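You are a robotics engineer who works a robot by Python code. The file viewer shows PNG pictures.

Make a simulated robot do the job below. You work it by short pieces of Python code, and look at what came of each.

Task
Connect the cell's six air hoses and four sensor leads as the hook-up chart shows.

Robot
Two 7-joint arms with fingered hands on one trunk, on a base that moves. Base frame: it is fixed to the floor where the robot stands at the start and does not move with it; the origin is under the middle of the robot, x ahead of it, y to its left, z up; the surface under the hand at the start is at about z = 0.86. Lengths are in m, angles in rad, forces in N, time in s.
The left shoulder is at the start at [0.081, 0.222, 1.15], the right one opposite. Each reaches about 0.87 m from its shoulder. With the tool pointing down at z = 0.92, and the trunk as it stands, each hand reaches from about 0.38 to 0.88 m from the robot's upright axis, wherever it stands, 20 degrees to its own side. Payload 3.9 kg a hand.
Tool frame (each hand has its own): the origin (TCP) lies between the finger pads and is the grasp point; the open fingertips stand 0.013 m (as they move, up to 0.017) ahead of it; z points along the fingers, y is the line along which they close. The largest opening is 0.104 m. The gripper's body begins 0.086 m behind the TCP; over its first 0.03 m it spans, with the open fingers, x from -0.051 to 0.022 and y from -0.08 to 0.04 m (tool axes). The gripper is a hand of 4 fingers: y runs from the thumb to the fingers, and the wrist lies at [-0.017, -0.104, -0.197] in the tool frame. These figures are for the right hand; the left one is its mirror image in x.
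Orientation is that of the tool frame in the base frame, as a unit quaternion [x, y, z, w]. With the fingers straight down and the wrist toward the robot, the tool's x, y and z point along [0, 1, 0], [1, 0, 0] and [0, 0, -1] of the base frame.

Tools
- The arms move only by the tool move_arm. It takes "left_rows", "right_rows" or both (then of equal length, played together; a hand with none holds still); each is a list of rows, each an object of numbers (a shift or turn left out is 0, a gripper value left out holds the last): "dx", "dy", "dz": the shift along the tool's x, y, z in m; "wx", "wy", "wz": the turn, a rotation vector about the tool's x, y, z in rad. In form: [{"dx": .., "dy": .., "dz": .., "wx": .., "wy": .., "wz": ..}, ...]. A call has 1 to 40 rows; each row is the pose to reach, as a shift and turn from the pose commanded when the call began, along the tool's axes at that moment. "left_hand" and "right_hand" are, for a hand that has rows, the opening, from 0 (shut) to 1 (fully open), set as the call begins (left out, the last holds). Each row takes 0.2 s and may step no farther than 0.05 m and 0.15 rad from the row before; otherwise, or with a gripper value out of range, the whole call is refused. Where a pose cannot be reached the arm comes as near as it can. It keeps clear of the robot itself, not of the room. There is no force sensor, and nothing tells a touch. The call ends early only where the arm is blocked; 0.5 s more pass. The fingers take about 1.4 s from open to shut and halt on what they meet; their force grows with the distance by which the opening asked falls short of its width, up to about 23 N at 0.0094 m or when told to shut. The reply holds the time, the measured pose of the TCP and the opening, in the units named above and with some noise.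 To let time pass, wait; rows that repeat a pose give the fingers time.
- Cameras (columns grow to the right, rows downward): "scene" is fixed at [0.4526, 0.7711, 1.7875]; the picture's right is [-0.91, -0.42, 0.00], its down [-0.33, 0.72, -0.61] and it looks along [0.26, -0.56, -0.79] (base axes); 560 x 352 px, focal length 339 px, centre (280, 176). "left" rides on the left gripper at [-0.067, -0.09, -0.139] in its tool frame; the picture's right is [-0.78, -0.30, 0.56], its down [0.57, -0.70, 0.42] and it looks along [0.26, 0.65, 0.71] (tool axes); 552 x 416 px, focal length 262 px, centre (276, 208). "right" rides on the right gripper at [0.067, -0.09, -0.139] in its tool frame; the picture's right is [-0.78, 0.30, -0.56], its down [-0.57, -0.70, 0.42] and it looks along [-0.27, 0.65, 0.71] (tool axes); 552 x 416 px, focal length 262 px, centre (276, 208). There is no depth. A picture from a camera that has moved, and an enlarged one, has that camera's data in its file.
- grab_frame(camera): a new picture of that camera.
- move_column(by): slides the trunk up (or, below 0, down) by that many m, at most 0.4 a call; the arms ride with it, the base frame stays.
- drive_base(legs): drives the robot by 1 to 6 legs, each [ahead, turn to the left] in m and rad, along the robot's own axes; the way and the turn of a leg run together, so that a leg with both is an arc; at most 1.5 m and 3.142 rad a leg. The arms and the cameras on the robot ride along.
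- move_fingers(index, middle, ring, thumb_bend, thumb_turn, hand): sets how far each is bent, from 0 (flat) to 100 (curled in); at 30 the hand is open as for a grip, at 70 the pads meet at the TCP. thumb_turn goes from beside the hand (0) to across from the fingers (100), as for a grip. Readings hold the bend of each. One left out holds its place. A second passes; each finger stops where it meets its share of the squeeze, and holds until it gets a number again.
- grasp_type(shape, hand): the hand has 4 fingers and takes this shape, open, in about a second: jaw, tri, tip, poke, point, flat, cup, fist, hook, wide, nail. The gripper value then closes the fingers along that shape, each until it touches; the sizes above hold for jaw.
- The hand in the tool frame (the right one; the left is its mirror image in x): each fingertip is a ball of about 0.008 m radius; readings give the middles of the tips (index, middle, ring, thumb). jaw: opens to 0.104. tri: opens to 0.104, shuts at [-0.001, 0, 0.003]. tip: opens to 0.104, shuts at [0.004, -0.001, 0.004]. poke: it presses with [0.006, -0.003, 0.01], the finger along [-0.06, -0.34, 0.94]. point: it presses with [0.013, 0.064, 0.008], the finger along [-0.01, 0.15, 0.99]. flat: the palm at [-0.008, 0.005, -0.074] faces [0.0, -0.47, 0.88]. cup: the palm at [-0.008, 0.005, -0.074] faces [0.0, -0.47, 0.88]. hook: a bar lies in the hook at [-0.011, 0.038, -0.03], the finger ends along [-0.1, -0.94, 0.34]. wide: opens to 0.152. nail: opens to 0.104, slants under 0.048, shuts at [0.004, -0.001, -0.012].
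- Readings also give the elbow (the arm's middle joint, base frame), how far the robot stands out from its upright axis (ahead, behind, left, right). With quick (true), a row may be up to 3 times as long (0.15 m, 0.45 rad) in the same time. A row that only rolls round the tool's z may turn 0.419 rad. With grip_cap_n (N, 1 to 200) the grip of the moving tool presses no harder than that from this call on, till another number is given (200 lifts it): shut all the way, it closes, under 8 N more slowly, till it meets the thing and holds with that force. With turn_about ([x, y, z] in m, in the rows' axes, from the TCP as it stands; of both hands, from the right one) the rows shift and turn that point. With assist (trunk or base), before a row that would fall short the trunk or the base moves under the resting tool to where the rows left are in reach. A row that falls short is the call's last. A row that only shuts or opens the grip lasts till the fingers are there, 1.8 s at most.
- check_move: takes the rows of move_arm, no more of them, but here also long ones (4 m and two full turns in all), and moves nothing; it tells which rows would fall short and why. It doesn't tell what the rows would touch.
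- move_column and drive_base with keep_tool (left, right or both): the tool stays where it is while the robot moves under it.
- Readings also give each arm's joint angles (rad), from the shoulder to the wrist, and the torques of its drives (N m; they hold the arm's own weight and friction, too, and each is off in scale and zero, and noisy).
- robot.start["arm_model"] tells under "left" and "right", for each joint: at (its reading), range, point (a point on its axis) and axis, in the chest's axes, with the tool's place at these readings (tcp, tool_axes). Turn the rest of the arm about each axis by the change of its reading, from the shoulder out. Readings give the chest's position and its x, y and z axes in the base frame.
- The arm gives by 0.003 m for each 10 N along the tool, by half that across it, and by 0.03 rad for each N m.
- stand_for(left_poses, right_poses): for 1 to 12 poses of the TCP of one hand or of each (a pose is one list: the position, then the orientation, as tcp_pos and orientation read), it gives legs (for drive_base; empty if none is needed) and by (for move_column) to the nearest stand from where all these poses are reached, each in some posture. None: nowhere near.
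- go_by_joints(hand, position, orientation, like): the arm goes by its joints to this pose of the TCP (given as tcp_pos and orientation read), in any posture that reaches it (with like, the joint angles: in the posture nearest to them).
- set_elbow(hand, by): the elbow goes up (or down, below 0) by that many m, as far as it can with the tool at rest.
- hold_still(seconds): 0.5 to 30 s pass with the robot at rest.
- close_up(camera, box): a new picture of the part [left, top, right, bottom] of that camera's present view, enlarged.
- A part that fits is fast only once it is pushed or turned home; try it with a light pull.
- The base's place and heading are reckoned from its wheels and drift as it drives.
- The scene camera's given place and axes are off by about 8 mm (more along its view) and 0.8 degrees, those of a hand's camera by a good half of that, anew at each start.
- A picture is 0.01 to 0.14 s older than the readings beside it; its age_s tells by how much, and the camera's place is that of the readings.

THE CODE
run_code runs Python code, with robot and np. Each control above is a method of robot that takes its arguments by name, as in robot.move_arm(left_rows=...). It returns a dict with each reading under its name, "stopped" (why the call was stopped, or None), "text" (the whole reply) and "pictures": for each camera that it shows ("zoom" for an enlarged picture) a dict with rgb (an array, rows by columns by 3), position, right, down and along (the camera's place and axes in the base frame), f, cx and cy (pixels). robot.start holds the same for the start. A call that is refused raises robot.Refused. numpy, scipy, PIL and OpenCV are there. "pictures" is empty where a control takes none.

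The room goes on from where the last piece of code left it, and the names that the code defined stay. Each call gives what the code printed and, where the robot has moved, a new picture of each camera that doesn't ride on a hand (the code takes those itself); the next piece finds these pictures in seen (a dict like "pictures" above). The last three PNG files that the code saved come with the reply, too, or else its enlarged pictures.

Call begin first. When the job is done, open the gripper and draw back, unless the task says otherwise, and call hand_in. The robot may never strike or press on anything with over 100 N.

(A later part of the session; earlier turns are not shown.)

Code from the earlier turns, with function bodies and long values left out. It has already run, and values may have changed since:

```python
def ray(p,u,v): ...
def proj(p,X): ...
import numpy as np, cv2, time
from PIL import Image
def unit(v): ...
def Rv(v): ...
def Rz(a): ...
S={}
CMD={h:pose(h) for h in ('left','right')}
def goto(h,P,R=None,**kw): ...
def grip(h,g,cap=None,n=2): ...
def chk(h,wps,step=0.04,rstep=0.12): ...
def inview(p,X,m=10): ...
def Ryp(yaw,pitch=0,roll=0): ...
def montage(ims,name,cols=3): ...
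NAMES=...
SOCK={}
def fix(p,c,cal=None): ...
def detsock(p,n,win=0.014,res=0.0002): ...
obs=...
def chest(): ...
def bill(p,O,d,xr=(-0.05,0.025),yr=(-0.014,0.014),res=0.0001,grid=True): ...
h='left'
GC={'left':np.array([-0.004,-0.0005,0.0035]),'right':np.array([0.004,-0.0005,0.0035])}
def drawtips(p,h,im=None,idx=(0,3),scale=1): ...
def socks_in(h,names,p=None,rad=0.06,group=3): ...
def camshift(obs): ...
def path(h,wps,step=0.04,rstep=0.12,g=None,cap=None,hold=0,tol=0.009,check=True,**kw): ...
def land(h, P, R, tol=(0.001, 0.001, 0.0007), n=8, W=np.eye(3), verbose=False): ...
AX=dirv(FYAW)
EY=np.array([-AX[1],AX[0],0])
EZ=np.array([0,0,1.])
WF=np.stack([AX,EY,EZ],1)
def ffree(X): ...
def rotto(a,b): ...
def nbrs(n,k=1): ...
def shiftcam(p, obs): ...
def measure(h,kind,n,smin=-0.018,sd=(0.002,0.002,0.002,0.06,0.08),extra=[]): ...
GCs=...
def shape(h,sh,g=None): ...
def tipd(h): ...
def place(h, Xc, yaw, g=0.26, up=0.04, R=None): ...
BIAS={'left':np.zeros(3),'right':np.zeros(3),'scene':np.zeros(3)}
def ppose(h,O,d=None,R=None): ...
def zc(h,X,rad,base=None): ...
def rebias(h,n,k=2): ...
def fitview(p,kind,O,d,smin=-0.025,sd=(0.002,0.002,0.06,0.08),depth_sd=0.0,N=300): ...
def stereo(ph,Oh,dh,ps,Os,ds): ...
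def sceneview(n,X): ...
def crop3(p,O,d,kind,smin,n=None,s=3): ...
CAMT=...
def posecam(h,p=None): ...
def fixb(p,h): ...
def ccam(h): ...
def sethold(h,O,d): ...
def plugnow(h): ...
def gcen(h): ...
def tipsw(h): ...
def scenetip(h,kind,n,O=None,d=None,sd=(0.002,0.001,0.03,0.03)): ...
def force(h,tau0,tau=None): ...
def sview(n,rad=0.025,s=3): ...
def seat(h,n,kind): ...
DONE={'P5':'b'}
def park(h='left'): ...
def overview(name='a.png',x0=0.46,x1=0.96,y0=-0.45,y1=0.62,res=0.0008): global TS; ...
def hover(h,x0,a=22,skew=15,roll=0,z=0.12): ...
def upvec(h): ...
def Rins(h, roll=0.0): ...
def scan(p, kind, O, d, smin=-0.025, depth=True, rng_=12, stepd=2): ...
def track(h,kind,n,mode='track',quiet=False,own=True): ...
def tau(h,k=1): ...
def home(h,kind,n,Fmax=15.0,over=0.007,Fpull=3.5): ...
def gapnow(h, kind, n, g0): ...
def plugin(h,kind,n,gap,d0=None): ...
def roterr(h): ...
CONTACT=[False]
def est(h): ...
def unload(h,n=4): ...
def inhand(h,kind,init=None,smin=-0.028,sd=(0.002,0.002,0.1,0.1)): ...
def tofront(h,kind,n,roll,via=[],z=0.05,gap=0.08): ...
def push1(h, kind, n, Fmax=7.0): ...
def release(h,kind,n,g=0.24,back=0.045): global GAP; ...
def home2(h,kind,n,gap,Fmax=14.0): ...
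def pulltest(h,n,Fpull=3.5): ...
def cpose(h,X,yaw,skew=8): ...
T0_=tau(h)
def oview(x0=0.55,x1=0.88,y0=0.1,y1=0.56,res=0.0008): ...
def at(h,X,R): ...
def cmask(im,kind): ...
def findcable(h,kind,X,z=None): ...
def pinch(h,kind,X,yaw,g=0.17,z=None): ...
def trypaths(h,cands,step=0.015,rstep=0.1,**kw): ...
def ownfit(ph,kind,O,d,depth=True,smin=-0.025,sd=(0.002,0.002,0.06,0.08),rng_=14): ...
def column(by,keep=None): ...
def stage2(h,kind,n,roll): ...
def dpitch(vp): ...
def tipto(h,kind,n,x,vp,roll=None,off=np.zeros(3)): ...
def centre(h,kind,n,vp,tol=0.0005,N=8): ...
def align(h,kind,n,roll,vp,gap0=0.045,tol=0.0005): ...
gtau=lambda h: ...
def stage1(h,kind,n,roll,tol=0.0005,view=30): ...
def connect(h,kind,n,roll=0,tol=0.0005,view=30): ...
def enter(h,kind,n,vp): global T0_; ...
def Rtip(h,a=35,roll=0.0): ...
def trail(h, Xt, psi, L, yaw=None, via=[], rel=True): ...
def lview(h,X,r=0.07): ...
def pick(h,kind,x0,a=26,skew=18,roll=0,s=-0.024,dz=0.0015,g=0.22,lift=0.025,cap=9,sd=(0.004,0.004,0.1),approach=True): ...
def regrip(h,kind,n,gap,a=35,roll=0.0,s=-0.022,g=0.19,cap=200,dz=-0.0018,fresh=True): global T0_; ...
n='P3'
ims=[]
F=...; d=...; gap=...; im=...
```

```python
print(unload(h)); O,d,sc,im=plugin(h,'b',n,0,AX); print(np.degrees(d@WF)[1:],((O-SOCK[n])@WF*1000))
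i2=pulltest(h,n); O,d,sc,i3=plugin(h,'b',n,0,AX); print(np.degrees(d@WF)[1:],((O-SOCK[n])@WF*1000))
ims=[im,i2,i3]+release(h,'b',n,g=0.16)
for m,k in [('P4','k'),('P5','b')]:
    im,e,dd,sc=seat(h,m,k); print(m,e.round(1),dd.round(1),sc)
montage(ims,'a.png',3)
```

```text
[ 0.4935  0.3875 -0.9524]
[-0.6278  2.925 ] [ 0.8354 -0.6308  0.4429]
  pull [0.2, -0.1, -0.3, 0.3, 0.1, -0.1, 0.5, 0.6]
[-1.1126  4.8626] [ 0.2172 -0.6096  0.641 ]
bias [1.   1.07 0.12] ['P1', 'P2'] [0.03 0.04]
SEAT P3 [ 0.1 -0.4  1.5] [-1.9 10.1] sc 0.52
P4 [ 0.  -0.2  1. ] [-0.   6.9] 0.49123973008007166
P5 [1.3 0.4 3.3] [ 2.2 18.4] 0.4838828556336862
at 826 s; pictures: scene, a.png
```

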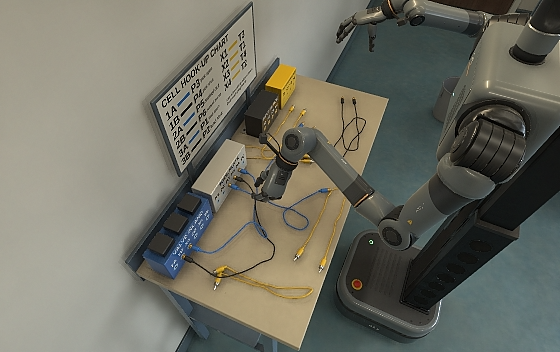

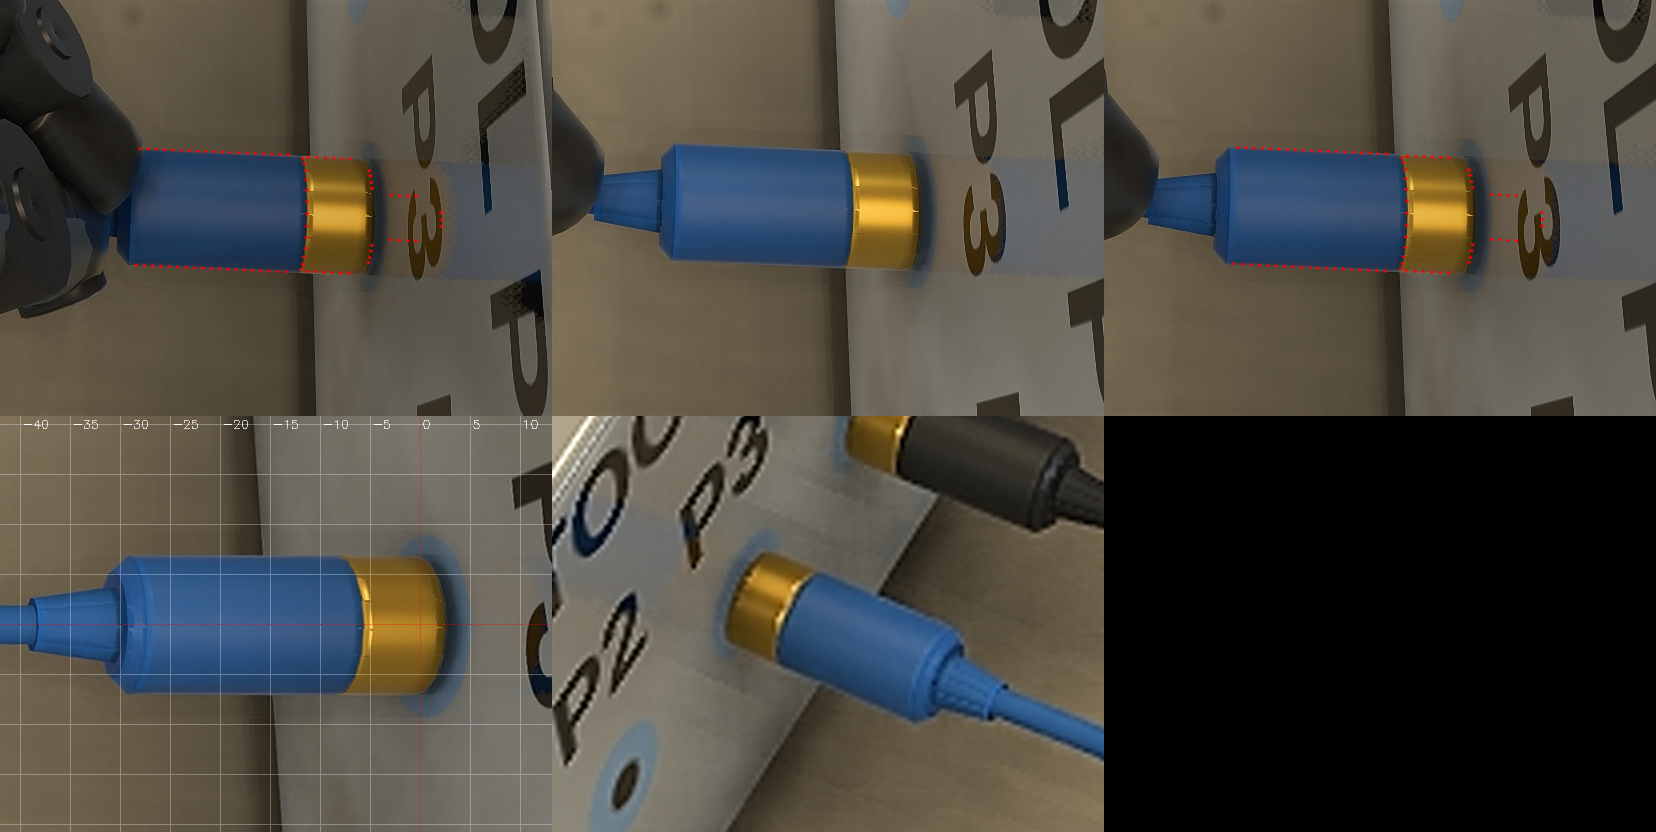

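```python
LOFF=np.array([0,0,0.0255]); LT={}
def facepatch(p,X,wy,wz,res=0.0002):
    gy=np.arange(wy,-wy-1e-9,-res); gz=np.arange(wz,-wz-1e-9,-res)
    P=X+gy[None,:,None]*EY+gz[:,None,None]*EZ
    if ((P-p['position'])@p['along']).min()<0.02: return None,None
    uv=proj(p,P).astype(np.float32)-0.5; im=np.asarray(p['rgb']).astype(np.float32); H,W=im.shape[:2]
    ok=(uv[...,0]>1)&(uv[...,0]<W-2)&(uv[...,1]>1)&(uv[...,1]<H-2)
    return cv2.remap(im,uv[...,0],uv[...,1],cv2.INTER_LINEAR,borderMode=cv2.BORDER_REPLICATE),ok
pats=[]
for n_ in SOCK:
    c=[]
    for iv,hh,m,uv,t,_ in obs:
        if m!=n_ or hh=='scene': continue
        p=fix(t,hh); o,d=ray(p,*uv); Q=o+d*((SOCK[m]-o)@AX)/(d@AX)
        w,ok=facepatch(p,Q+LOFF,0.0145,0.009)
        if w is None or not ok.all(): continue
        c.append((w[...,0],(d@AX)*p['f']/np.linalg.norm(Q-o)*(1 if hh=='left' else 0.5)))
    Z=np.array([((w-w.mean())/w.std()).ravel() for w,_ in c]); C=Z@Z.T/Z.shape[1]
    good=np.sort(C,1)[:,::-1][:,1:4].mean(1); k=[i for i in range(len(c)) if good[i]>good.max()-0.04]
    LT[n_]=np.mean([(c[i][0]-c[i][0].mean())/c[i][0].std() for i in k],0).astype(np.float32)
    pats.append(np.repeat(np.clip(128+50*LT[n_],0,255)[...,None],3,2))
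montage(pats,'a.png',10)
def detlabel(p,n,win=0.007):
    w,ok=facepatch(p,SOCK[n]+LOFF,0.0145+win,0.009+win)
    if w is None: return None
    m=cv2.matchTemplate(np.ascontiguousarray(w[...,0]),LT[n],cv2.TM_CCOEFF_NORMED); _,sc,_,(j,i)=cv2.minMaxLoc(m)
    if sc<0.8 or not(0<i<m.shape[0]-1 and 0<j<m.shape[1]-1): return None
    if not ok[i:i+LT[n].shape[0],j:j+LT[n].shape[1]].all(): return None
    di=0.5*(m[i-1,j]-m[i+1,j])/(m[i-1,j]-2*m[i,j]+m[i+1,j]); dj=0.5*(m[i,j-1]-m[i,j+1])/(m[i,j-1]-2*m[i,j]+m[i,j+1])
    Q=SOCK[n]+LOFF+(win-(j+dj)*0.0002)*EY+(win-(i+di)*0.0002)*EZ
    return proj(p,Q),sc
def marks(h,names):
    p=ccam(h); out={}
    for i in range(0,len(names),2):
        ns=names[i:i+2]; X=np.mean([SOCK[m] for m in ns],0)+0.5*LOFF
        if not inview(p,X,5): continue
        t=zc(h,X,0.05,p)
        for m in ns:
            d=detsock(t,m,win=0.010) if m not in DONE else None
            if d: out[m]=(t,d[0],SOCK[m])
            d=detlabel(t,m)
            if d: out['L'+m]=(t,d[0],SOCK[m]+LOFF)
    return out
def rebias(h,n,k=2,quiet=False):
    ob=marks(h,nbrs(n,k))
    for it in range(3):
        if not ob: print('no marks seen'); return False
        A=np.eye(3)*0.02; b=np.zeros(3)
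        for m,(t,uv,X) in ob.items():
            o,d=ray(t,*uv); M=np.eye(3)-np.outer(d,d); A+=M; b+=M@(X-o)
        sh=np.linalg.solve(A,b)
        res={m:np.linalg.norm(np.cross(X-ray(t,*uv)[0]-sh,ray(t,*uv)[1]))*1000 for m,(t,uv,X) in ob.items()}
        w=max(res,key=res.get)
        if res[w]<0.6 or len(ob)<3: break
        ob.pop(w)
    BIAS[h]=BIAS[h]+sh
    if not quiet: print('bias',(BIAS[h]@WF*1000).round(1),len(ob),'maxres %.2f'%max(res.values()))
    return True
def sceneview(n,X):
    ps=zc('scene',X,0.03); w=[]
    for m in nbrs(n,2):
        r=detsock(ps,m,win=0.004) if m not in DONE else None
        if r: o,d=ray(ps,*r[0]); w.append(np.cross(d,unit(SOCK[m]-o)))
        r=detlabel(ps,m,win=0.004)
        if r: o,d=ray(ps,*r[0]); w.append(np.cross(d,unit(SOCK[m]+LOFF-o)))
    if w: SW[n]=np.median(w,0)
    if n in SW:
        R=Rv(SW[n]); ps=dict(ps)
        for k in ('right','down','along'): ps[k]=R@ps[k]
    return ps,len(w)
SW={}
DONE['P3']='b'
rebias(h,'P3'); rebias(h,'P3'); print(list(marks(h,NAMES['P'])))
for m in ['1A','3A','P2','P6','X2','T3']: print(m,sceneview(m,SOCK[m])[1],SW.get(m))
```

```text
bias [ 1.   1.1 -0.1] 5 maxres 0.18
bias [ 1.   1.1 -0.1] 5 maxres 0.17
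['P1', 'P2', 'LP2', 'LP3', 'LP5']
1A 3 [0.0003 0.0001 0.0001]
3A 7 [-0.0002  0.0002 -0.0002]
P2 6 [-0.0002  0.0003 -0.0003]
P6 4 [-0.0004  0.0004 -0.0005]
X2 8 [-0.0003  0.     -0.0002]
T3 8 [-0.0007 -0.     -0.0003]
at 826 s; pictures: a.png
```

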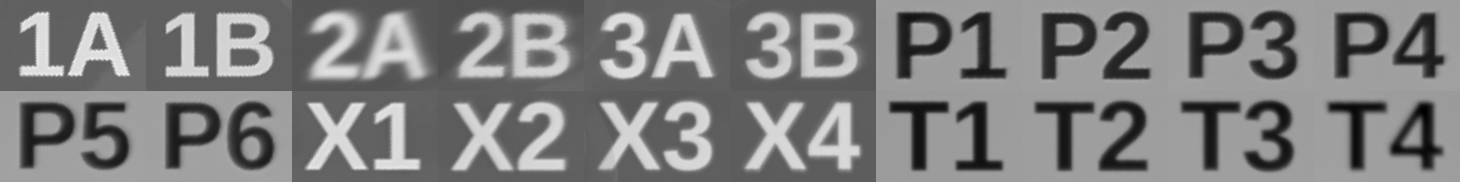

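```python
n='P3'
im=regrip(h,'b',n,0.0,roll=-10,s=-0.02,g=0.19,cap=200,dz=-0.0025,fresh=False)
CONTACT[0]=True; ims=[im]; d=AX
for k in range(8):
    O,d,sc,im=plugin(h,'b',n,0,AX); F=force(h,T0_); ims.append(im)
    print('gap %.1f'%((O-SOCK[n])@AX*1000),'dir',np.degrees(d@WF)[1:].round(1),'sc %.2f'%sc,'F',F.round(1),'tipd',tipd(h))
    if F[0]<-8.5: break
    goto(h,CMD[h][0]-0.0015*AX,CMD[h][1],check=False,tol=0.02)
print(unload(h))
montage(ims[:2]+ims[-4:],'a.png',3)
```

```text
bias [ 1.4  1.3 -0.3] 6 maxres 0.21
  tips off [ 0.3 -0.2 -0.3]
  gripped 22.7 [-1.3 -0.6  0. ]
gap -0.1 dir [-1.6  6.8] sc 0.43 F [-1.3 -0.6  0. ] tipd 22.7
gap -0.1 dir [-1.7  6.7] sc 0.43 F [-3.9 -1.5  0.7] tipd 22.7
gap 0.9 dir [-0.9  4.9] sc 0.44 F [-7.1 -1.5  0.5] tipd 24.4
gap 0.9 dir [-0.6  5. ] sc 0.43 F [-8.5 -1.3  0.5] tipd 24.4
gap -1.5 dir [-0.7  7. ] sc 0.43 F [-9.5 -1.3  0.7] tipd 23.3
[ 0.8268 -0.0631 -1.1294]
at 836 s; pictures: scene, a.png
```

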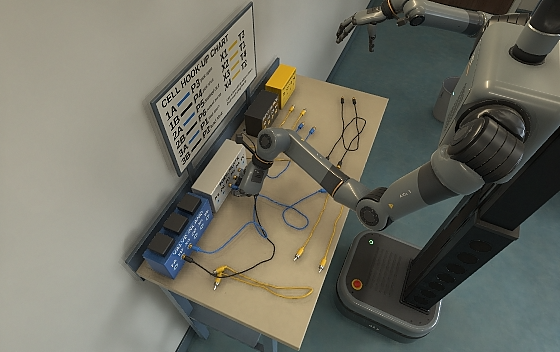

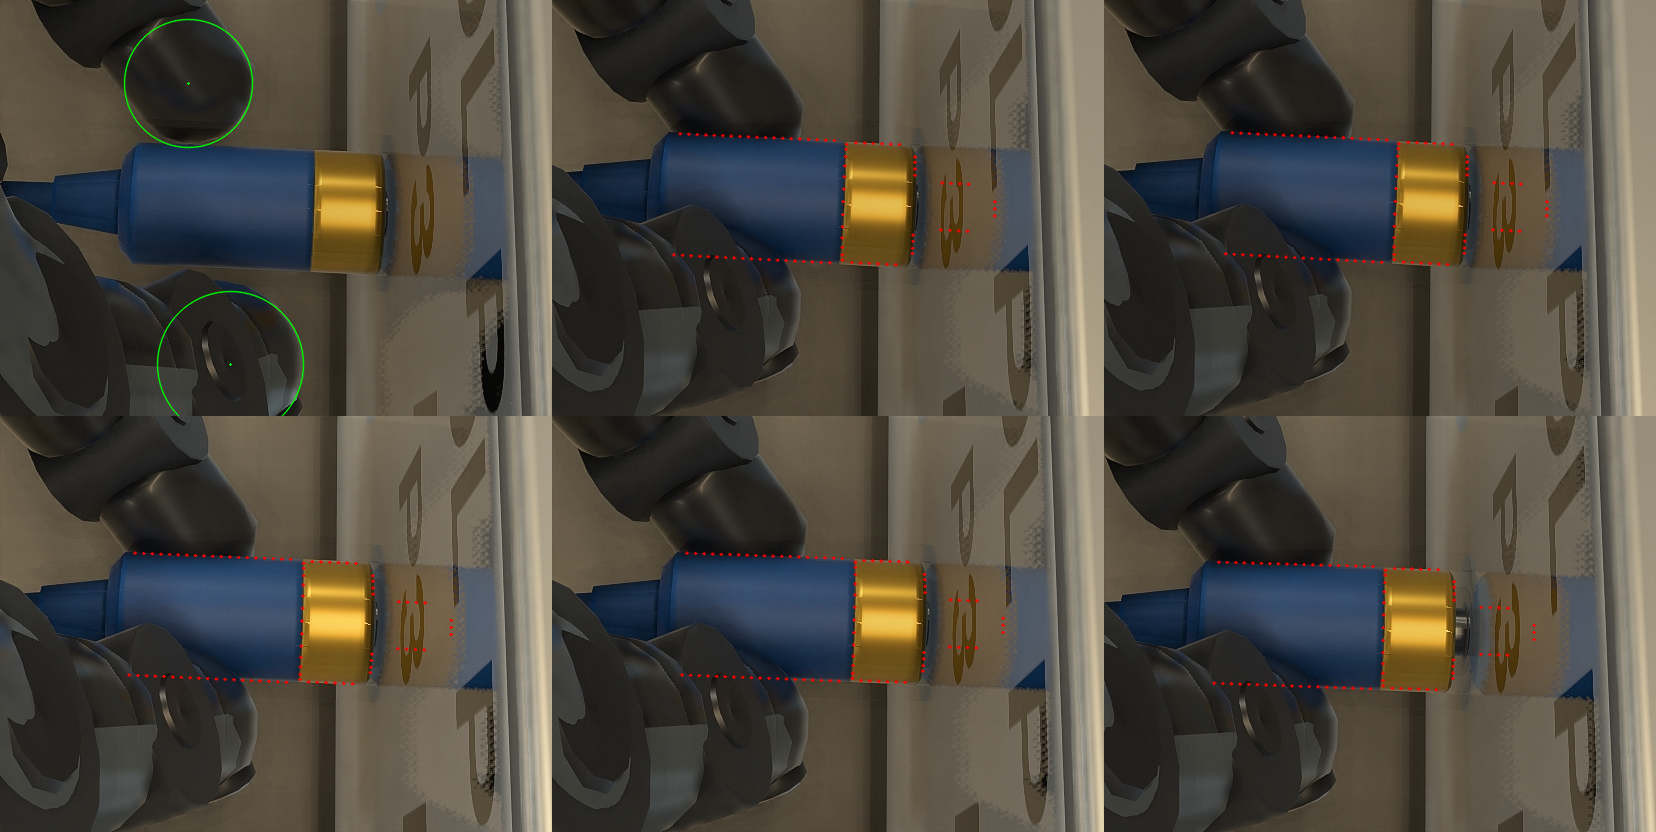

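```python
def rearpush(h,kind,n,gap,Fmax=14.0,verbose=True):
    CONTACT[0]=True; d=AX; hi=0; log=[]
    for k in range(22):
        O,d2,sc,im=plugin(h,kind,n,gap,d); F=force(h,T0_)
        if sc>0.36: d=d2; gap=(O-SOCK[n])@AX
        ang=np.degrees(np.linalg.norm(np.cross(d,AX)))
        log.append('%.1f/(%.0f,%.0f)/%.0f'%(gap*1000,*np.degrees(d@WF)[1:],F[0]))
        if sc<0.33 and k>0: print('  lost sight',sc); break
        if F[0]>Fmax-1.5 and gap>-0.0008 and ang<2.6: hi+=1
        if hi>=2 or F[0]>Fmax+9 or np.hypot(F[1],F[2])>10: break
        lat=d-AX*(d@AX)
        mv=0.019*lat if ang>1.3 else 0*lat
        if np.linalg.norm(mv)>0.003: mv*=0.003/np.linalg.norm(mv)
        fwd=(0.003 if F[0]<6 else 0.002) if F[0]<Fmax-3 else (0.0012 if F[0]<Fmax else (0.001 if gap<-0.0008 and ang<3.5 else 0))
        if ang>5 and F[0]>5: fwd*=0.4
        goto(h,CMD[h][0]+mv+fwd*AX,CMD[h][1],check=False,tol=0.022)
    print('  gap/dir/F',' '.join(log),'F',F.round(1),'sc %.2f'%sc)
    return im,gap,hi>=2
def torear(h,kind,n,gap,roll):
    grip(h,0.17,cap=200,n=3); CONTACT[0]=False
    goto(h,CMD[h][0]+[0,0,0.015],CMD[h][1],step=0.008)
    return regrip(h,kind,n,gap,roll=roll,s=-0.039,g=0.14,cap=10,dz=0.0,fresh=False)
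i0=torear(h,'b',n,-0.0015,-10)
i1,gap,ok=rearpush(h,'b',n,-0.0015)
i2,gap,ok=rearpush(h,'b',n,gap,Fmax=23)
print(unload(h)); i3=plugin(h,'b',n,0,AX)[3]
montage([i0,i1,i2,i3],'a.png',2)
```

```text
bias [0.8 0.4 0.5] 6 maxres 0.16
  tips off [ 0.4  0.3 -0.4]
  gripped 17.0 [-0.6 -1.6  0.3]
  lost sight 0.3197348775452649
  gap/dir/F -2.5/(1,6)/-1 -1.6/(-0,8)/4 -1.2/(0,3)/6 -0.9/(0,3)/9 1.1/(0,-2)/8 -0.1/(-1,3)/12 -0.1/(-1,5)/13 0.7/(-1,4)/15 -0.2/(2,4)/5 -0.0/(1,7)/0 -0.0/(1,7)/-1 F [-0.6  0.2  0.7] sc 0.32
  lost sight 0.31032676481717436
  gap/dir/F -0.0/(-0,0)/-1 -0.0/(-0,0)/0 F [ 0.  -0.  -0.1] sc 0.31
[ 0.0053 -0.0312 -0.0801]
at 851 s; pictures: scene, a.png
```

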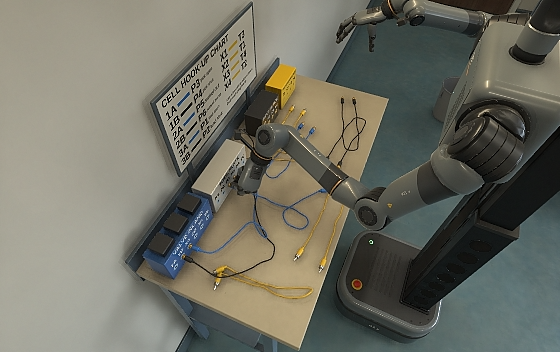

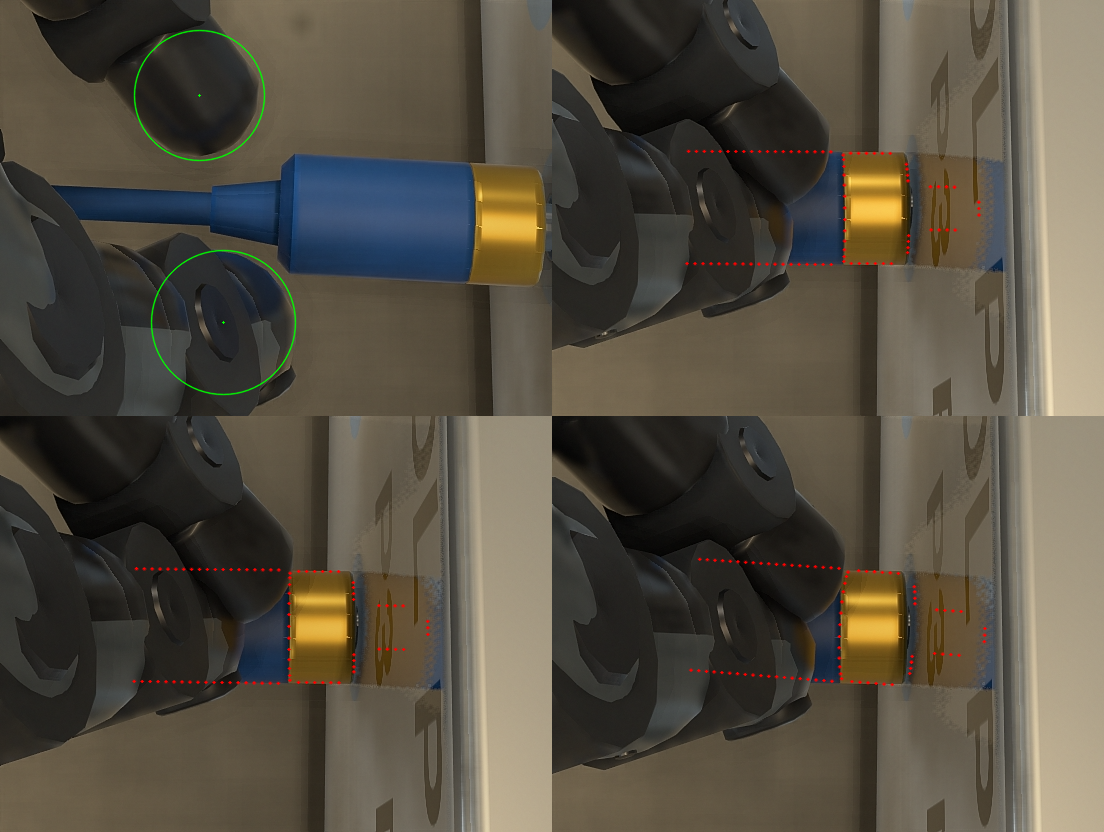

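```python
CONTACT[0]=False
goto(h,CMD[h][0]+[-0.005,0,0.02],CMD[h][1],step=0.008); grip(h,0.19,cap=200,n=2)
def inspect(h,n,kind,move=True,roll=-22):
    R=Rtip(h,35,roll); C=SOCK[n]+[0,0,0.20]-0.035*AX
    if move: goto(h,C-R@CAMT[h][0]-BIAS[h],R,step=0.025); rebias(h,n,quiet=True)
    p=zc(h,SOCK[n]-0.012*AX,0.028)
    O,d,sc=ownfit(p,kind,SOCK[n],dpitch(3),depth=False,smin=-0.04,sd=(0.001,0.001,0.04,0.04),rng_=10)
    ring=(O-0.008*d-SOCK[n])@AX+0.008
    print('INSPECT',n,'gap %.2f'%(ring*1000),'dir',np.degrees(d@WF)[1:].round(1),'sc %.2f'%sc)
    im=bill(p,SOCK[n],AX,xr=(-0.036,0.008),yr=(-0.011,0.011),res=0.00008); cv2.putText(im,n,(5,40),0,1,(255,255,255),2)
    return im
ims=[]
for m in ['P3','P4','P5']: ims.append(inspect(h,m,DONE[m]))
goto(h,CMD[h][0]+[-0.03,0.1,0.03],None)
for m in ['2A','1B']: ims.append(inspect(h,m,DONE[m]))
montage(ims,'a.png',3)
```

```text
INSPECT P3 gap 0.07 dir [0.8 7. ] sc 0.53
INSPECT P4 gap 0.12 dir [0.1 6. ] sc 0.55
INSPECT P5 gap 0.35 dir [-0.9  5. ] sc 0.53
INSPECT 2A gap -0.09 dir [2.4 6. ] sc 0.51
INSPECT 1B gap -0.33 dir [-3.2  5. ] sc 0.60
at 861 s; pictures: scene, a.png
```

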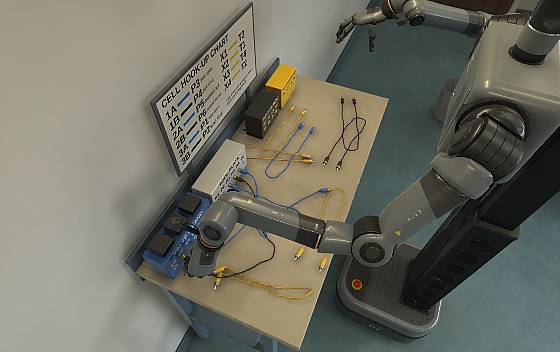

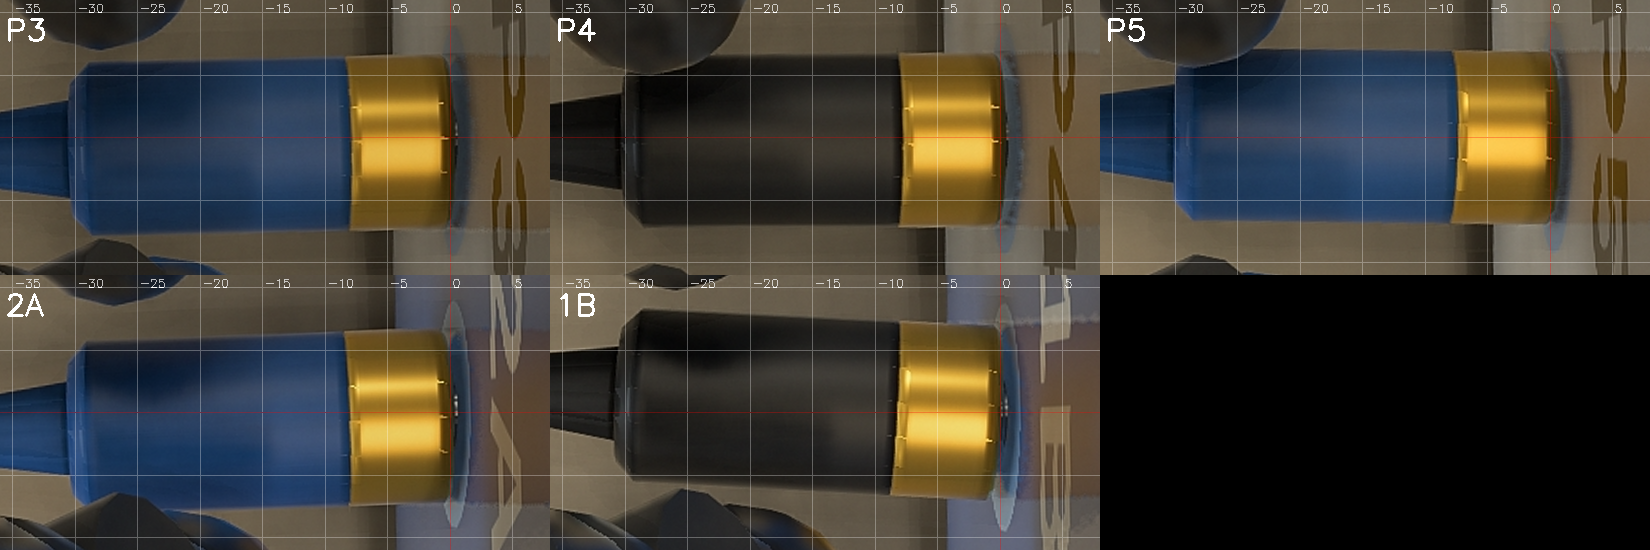

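```python
goto(h,CMD[h][0]+[-0.08,-0.03,0.06],None); shape(h,'nail',0.22)
column(0.07)
x0=np.array([0.577,0.117,np.radians(-150)])
trypaths(h,[[(np.array([0.68,0.3,1.05]),Ryp(y)),hover(h,x0,z=0.10)] for y in (0,-20)],step=0.04,rstep=0.14)
ims=pick(h,'b',x0,a=20); montage(ims,'a.png',3); print(S['left_joint angles'])
```

```text
seen [0.5763 0.1199] -148.1 sc 0.62
  down [-3.6  0.9  3.5] [4.1 3. ]
  down [-2.4  0.5  3.8] [4.4 3.3]
  down [-1.2  0.7  2.9] [3.8 1.9]
  closed 24.9 [3.8 2.6]
inhand sc 0.53 O_tool [-25.3 -11.    0.2] d_tool [-0.89 -0.35  0.31] yaw,pitch [-150.2    0.8] grip s -24.9 tips above axis 5.4 tipd 24.7
[-0.023, 0.878, -0.756, 1.972, 0.939, -0.651, 0.031]
at 882 s; pictures: scene, a.png
```

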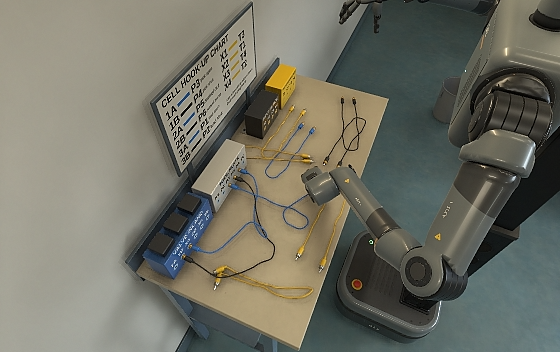

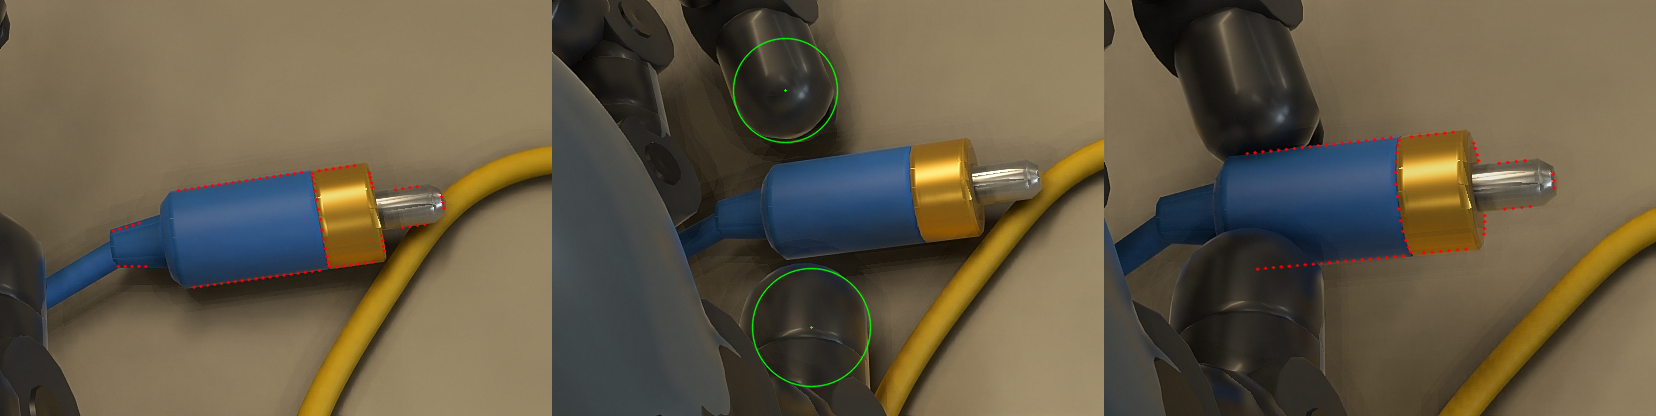

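```python
import inspect as _ins
h='left'
print(CMD[h][0], np.degrees(np.arctan2(*plugnow(h)[1][[1,0]])), tipd(h), S['left_joint angles'])
p=robot.grab_frame(camera='scene')['pictures']['scene']; Image.fromarray(p['rgb']).resize((1120,704)).save('b.png')
overview()
```

```text
[0.582  0.122  0.8795] -150.20920912192182 24.7 [-0.023, 0.878, -0.756, 1.972, 0.939, -0.651, 0.031]
at 882 s; pictures: b.png, a.png
```

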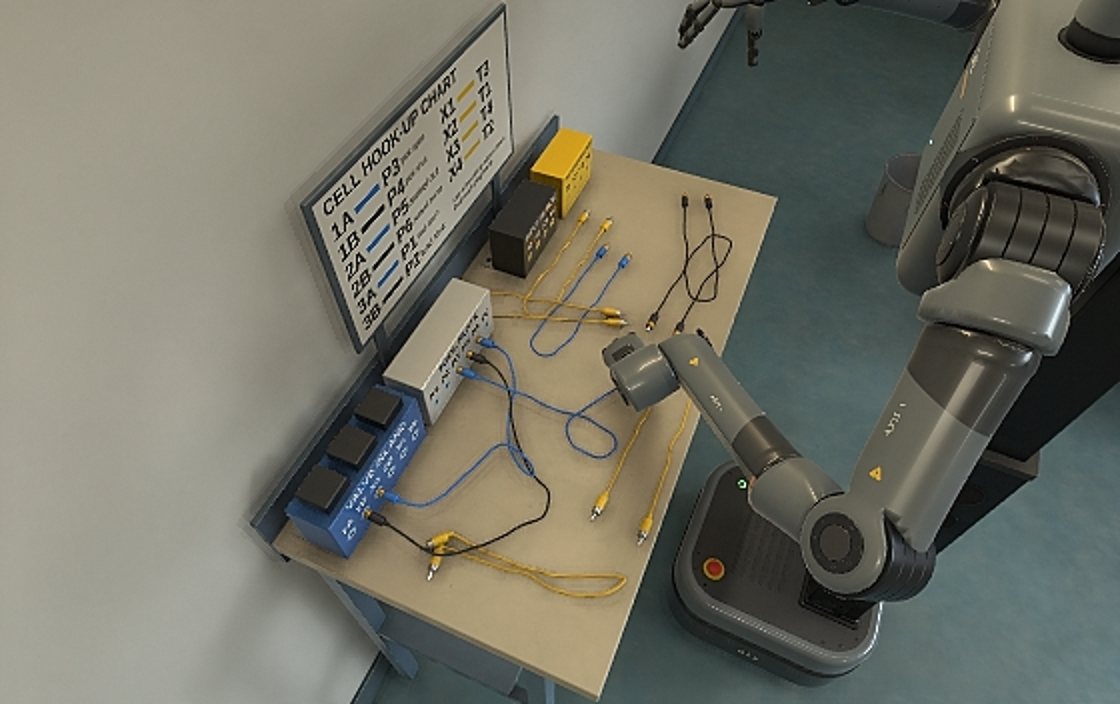

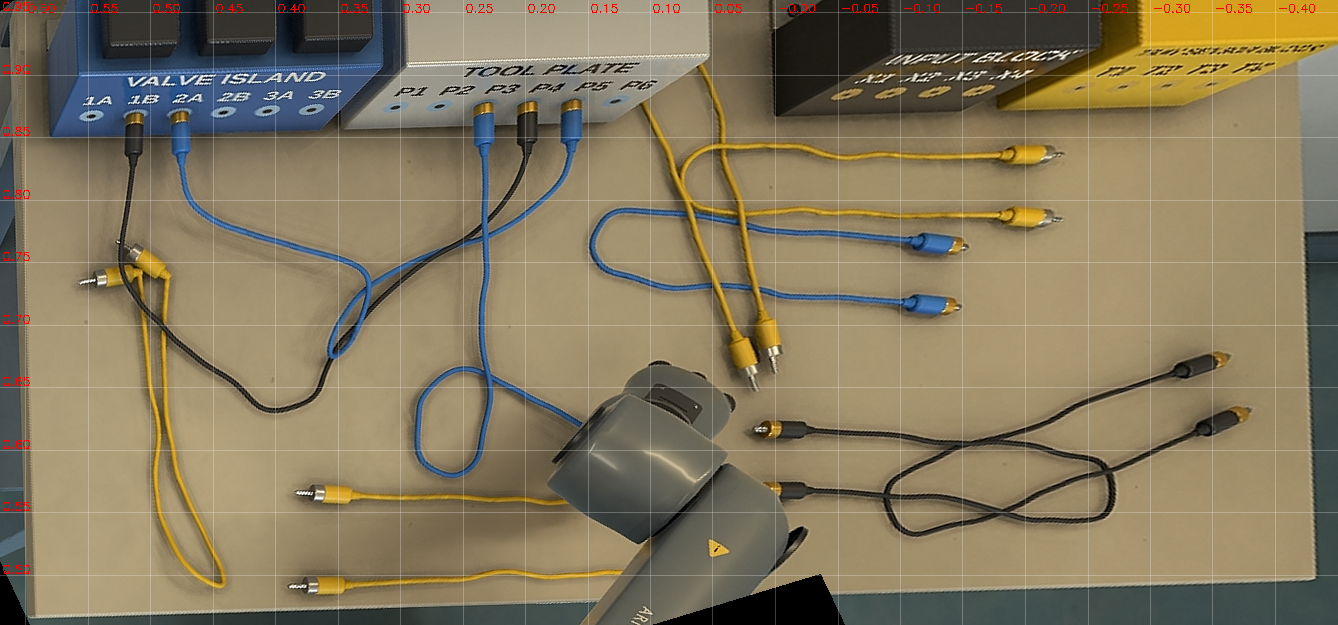

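```python
P0,R0=CMD[h]; O0,d0=plugnow(h)
def wpO(O,dyaw,R0=R0): return ppose(h,np.array(O),None,Rz(np.radians(dyaw))@R0)
w=[wpO([O0[0]+0.01,O0[1]+0.01,0.97],0),wpO([0.60,0.22,1.0],50),wpO([0.63,0.38,1.0],105),wpO([0.68,0.50,0.99],145)]
print(chk(h,w,0.045,0.14)[:300])
path(h,w,step=0.02,rstep=0.09)
column(-0.07,keep='left'); print(chest()[0])
im,sc=inhand(h,'b')
p=robot.grab_frame(camera='scene')['pictures']['scene']; Image.fromarray(p['rgb']).resize((1120,704)).save('b.png')
montage([im,ccam(h)['rgb']],'a.png',2)
```

```text
every row is in reach
left fingertips at the last pose, as now bent (base frame): [[0.654, 0.511, 0.995], [0.626, 0.492, 1.027], [0.607, 0.484, 1.028], [0.653, 0.486, 0.993]]
[ 0.1965 -0.0001  1.322 ]
inhand sc 0.61 O_tool [-25.9 -12.1  -1.1] d_tool [-0.88 -0.34  0.32] yaw,pitch [-4.7 -0.5] grip s -25.5 tips above axis 3.6 tipd 24.7
at 891 s; pictures: scene, b.png, a.png
```

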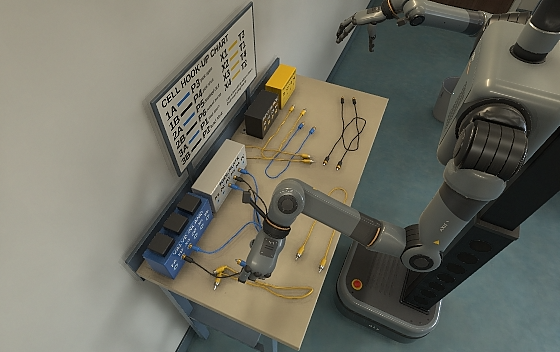

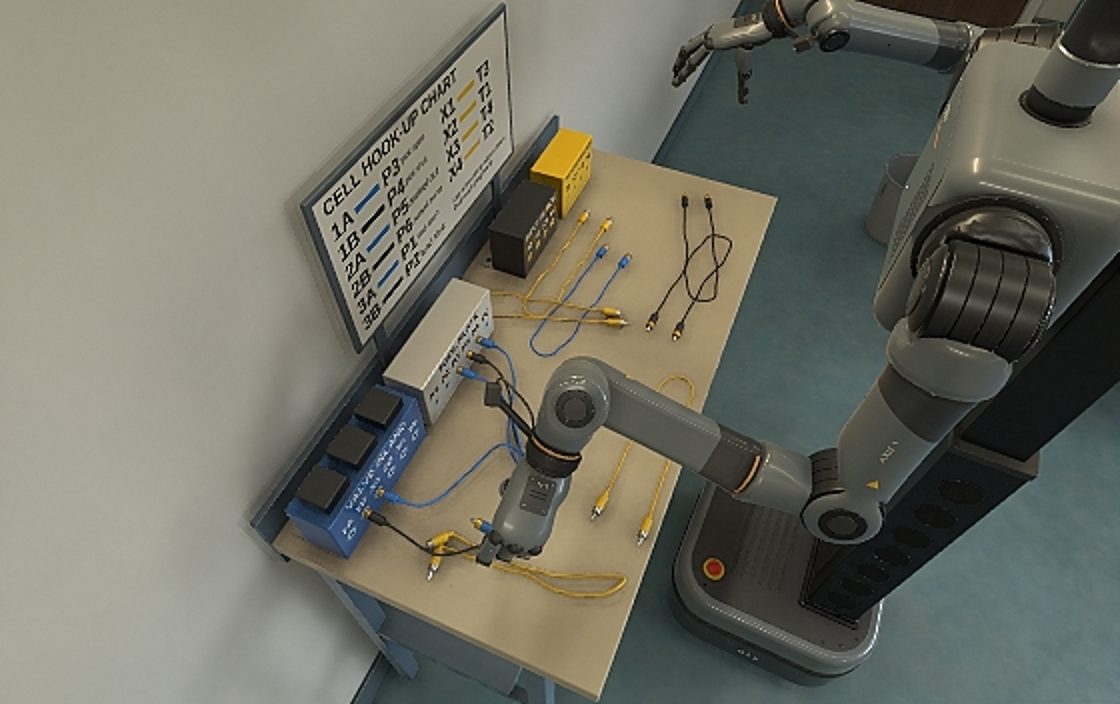

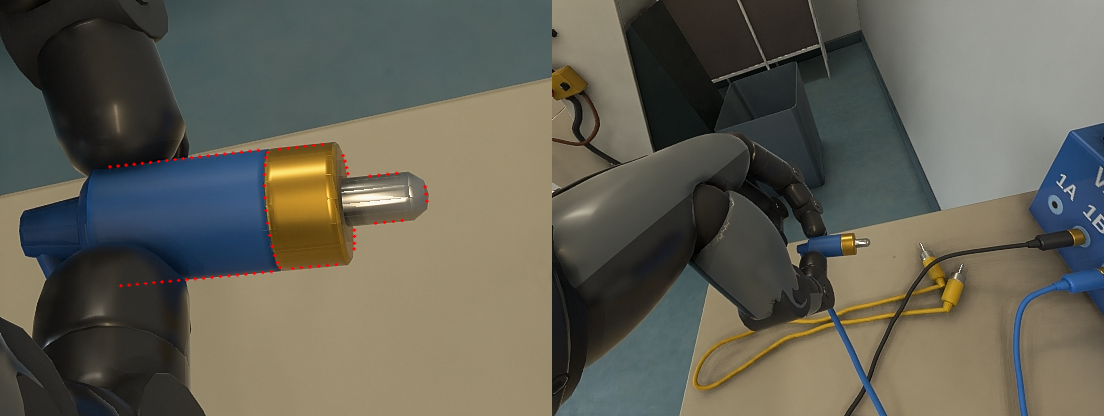

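```python
tofront(h,'b','1A',-22)
im,sc=inhand(h,'b')
ims=stage1(h,'b','1A',-22,0.0005,view=30); montage(ims,'a.png',3); print(GAP)
```

```text
inhand sc 0.56 O_tool [-25.  -12.3  -0.4] d_tool [-0.87 -0.38  0.32] yaw,pitch [-0.8  0.8] grip s -25.4 tips above axis 3.7 tipd 23.5
vp 11
bias [1.5 1.5 0.9] 1 maxres 0.03
   stereo dir [0.8 9.7] size-depth diff -2.1
tip [-46.   -0.4  -0.1] dir [ 0.5 11.3] sc 0.54 0.56 ns 3 res [-0.1 -0.1 -0. ] hold [-25.4 -12.7  -0.7] tipd 23.5
tip [-16.8   2.4  -0.5] dir [1.  9.2] sc 0.50 0.52 ns 3 res [-0.6  0.6 -0.4] hold [-25.5 -12.2  -0.6] tipd 23.9
   centre [-4.   1.6  0.9] 0.52
   centre [-3.6  2.2 -0.3] 0.52
   centre [-4.   0.2 -0.7] 0.52
   centre [-5.7  0.7 -1. ] 0.49
   centre [-3.  -0.1  1.8] 0.52
   centre [-4.3  0.4 -0.8] 0.50
   centre [-3.8 -1.2 -0.1] 0.52
   centre [-3.8 -0.8  0.2] 0.52
  in 0.9 side 0.2 sc 0.55 hand [ 0.8  1.5 -0. ] F [ 2.3  0.5 -0.5]
  in 1.3 side 0.1 sc 0.54 hand [1.6 1.  1.1] F [2.7 0.4 0.9]
  in 18.2 side 0.5 sc 0.20 hand [ 3.4 -1.1  1.4] F [ 3.1 -0.9  0.7]
  push1 [(-6.2, 3.1), (-6.2, 4.9), (-3.5, 6.2), (-3.8, 8.4)] [ 8.4 -0.3  0.1]
bias [1.3 1.2 0.6] 1 maxres 0.02
SEAT 1A [-5.3 -0.3 -0.6] [0.4 1.9] sc 0.57
(np.float64(-0.005253259001411593), np.float64(0.5700243261812463))
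at 910 s; pictures: scene, a.png
```

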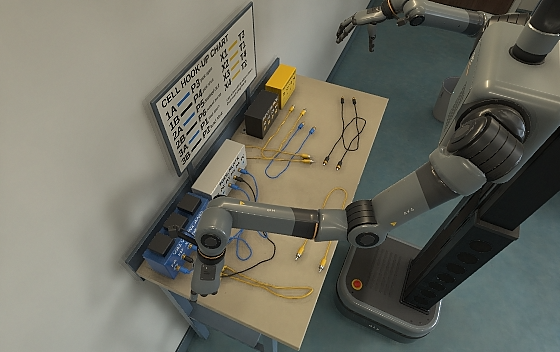

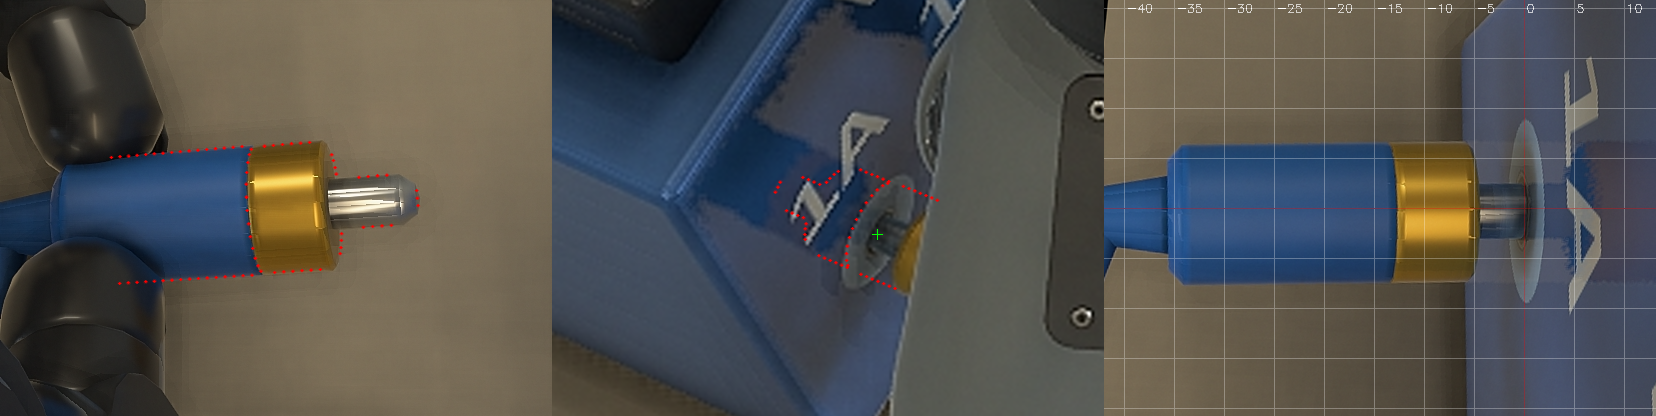

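```python
ims=stage2(h,'b','1A',-11); montage(ims,'a.png',3); print(GAP,DONE)
```

```text
bias [1.3 1.4 3.1] 2 maxres 0.14
  tips off [0.2 0.2 0. ]
  gripped 20.2 [-3.2 -2.5  1.9]
   gap -5.7 dir [-4.6 -0.9] sc 0.52 F [-3.2 -2.5  1.9] tipd 20.2
   gap -5.8 dir [-3.8 -1.8] sc 0.52 F [-0.5 -3.5  2.3] tipd 20.2
   gap -4.8 dir [-4.9 -1. ] sc 0.53 F [ 3.9 -2.8  1.9] tipd 20.0
   gap -5.3 dir [-4.2  4.3] sc 0.52 F [ 6.6 -4.6  3. ] tipd 20.7
   gap -4.1 dir [-2.6  1.6] sc 0.54 F [ 8.9 -5.   4.2] tipd 20.0
   gap -3.0 dir [-2.9 -9.7] sc 0.47 F [ 7.9 -1.4  8.8] tipd 10.8
   gap -1.6 dir [-3.1 -5.6] sc 0.47 F [ 7.7 -1.7  6.6] tipd 11.9
   gap -2.3 dir [-2.5 -9.6] sc 0.47 F [ 5.7 -3.5  7.7] tipd 9.7
   gap -2.2 dir [-2.7 -8.6] sc 0.49 F [ 6.6 -3.5  5.6] tipd 10.4
   gap -2.2 dir [-2.1 -7.4] sc 0.50 F [ 8.3 -4.2  4.7] tipd 11.5
   gap -2.1 dir [-1.2 -7.2] sc 0.51 F [ 7.4 -5.1  4.7] tipd 11.5
   gap -0.9 dir [ 0.  -4.8] sc 0.51 F [ 9.2 -4.6  4.3] tipd 12.1
   gap -0.8 dir [-0.1 -4.8] sc 0.50 F [10.6 -6.   3.7] tipd 12.1
   gap -0.3 dir [-0.5 -3.9] sc 0.50 F [12.5 -5.3  2.4] tipd 11.8
   gap -0.4 dir [-2.2  0.8] sc 0.51 F [15.9 -4.4  2.1] tipd 11.8
   gap -0.4 dir [-2.3  0.8] sc 0.51 F [17.9 -4.   0.1] tipd 12.2
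  pull [-3.2, -4.0]
bias [0.5 2.2 3. ] 1 maxres 0.02
SEAT 1A [-0.5 -0.1  0.7] [-5.2  5.3] sc 0.50
(np.float64(-0.0005383804476164972), np.float64(0.5035398429758612)) {'P5': 'b', '2A': 'b', 'P4': 'k', '1B': 'k', 'P3': 'b'}
at 937 s; pictures: scene, a.png
```

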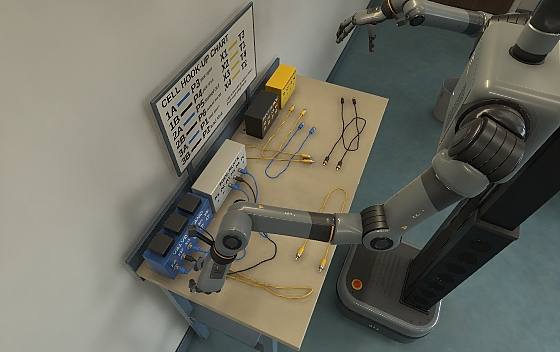

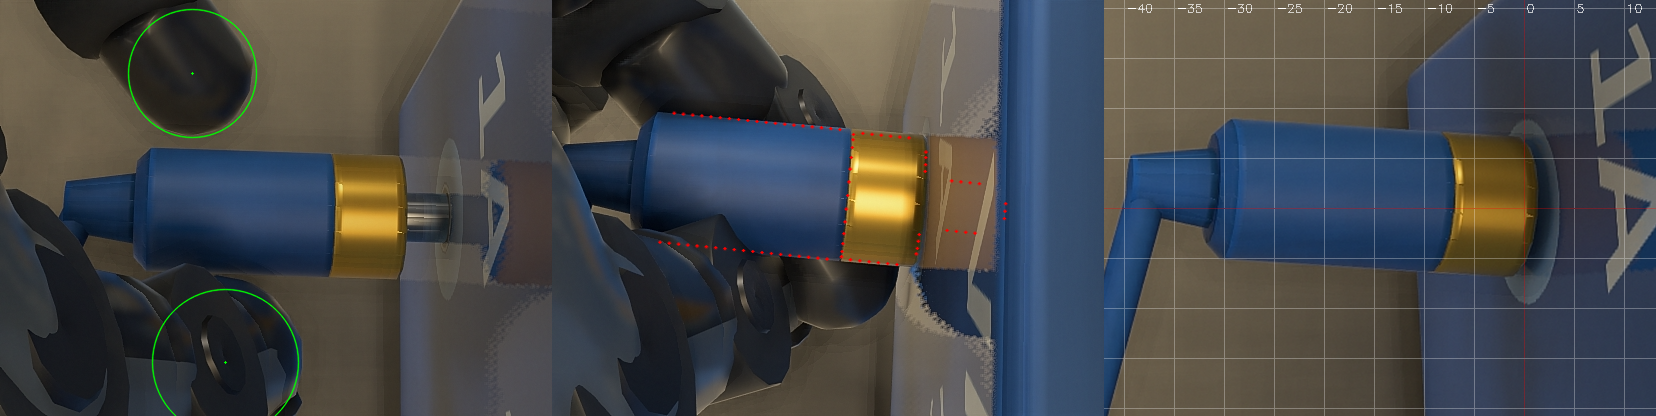

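```python
ims=[inspect(h,'1A','b')]
ims.append(regrip(h,'b','1A',-0.0004,roll=-11,s=-0.039,g=0.14,cap=10,dz=-0.004,fresh=True))
ims.append(zc(h,SOCK['1A']-0.02*AX,0.03)['rgb'])
montage(ims,'a.png',3)
```

```text
INSPECT 1A gap -0.89 dir [-3.6  0.9] sc 0.50
bias [0.8 0.9 2.8] 1 maxres 0.02
  tips off [1.  0.8 1.2]
  tips off [ 0.   0.6 -0.5]
  gripped 16.3 [-1.3  0.1  2.1]
at 950 s; pictures: scene, a.png
```

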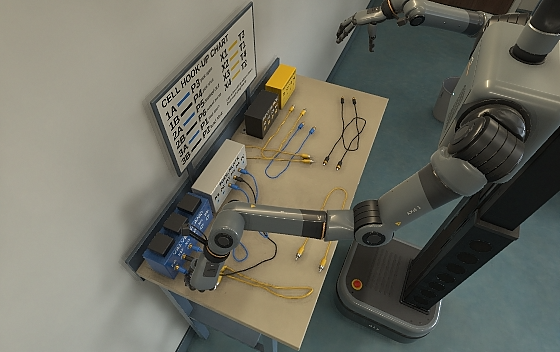

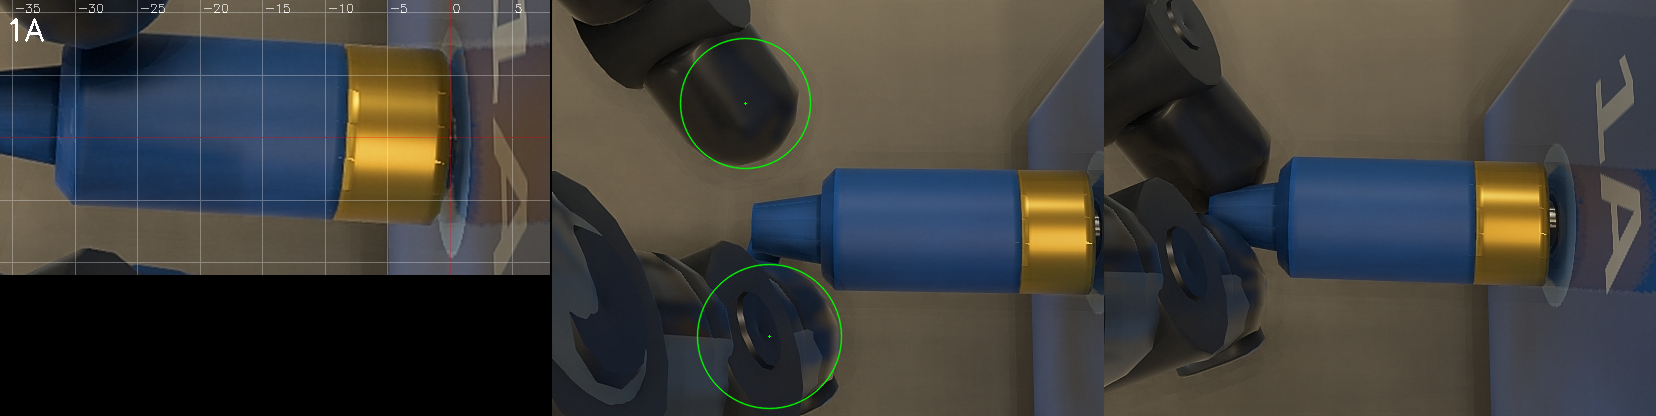

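```python
grip(h,0.14,cap=200,n=3)
goto(h,CMD[h][0]+[0,0,0.0042],CMD[h][1],check=False)
T0_=tau(h)
i1=drawtips(zc(h,SOCK['1A']-0.03*AX,0.03),h)
grip(h,0.0,cap=5,n=2); grip(h,0.0,cap=10,n=2); print(tipd(h),force(h,T0_).round(1),((tipsw(h)[[0,3]]-SOCK['1A'])@WF*1000).round(1))
montage([i1,zc(h,SOCK['1A']-0.025*AX,0.03)['rgb'],sview('1A')],'a.png',3)
```

```text
19.3 [ 0.1 -0.2 -0.1] [[-40.2   7.9  -3.9]
 [-40.8 -10.7   1.2]]
at 954 s; pictures: scene, a.png
```

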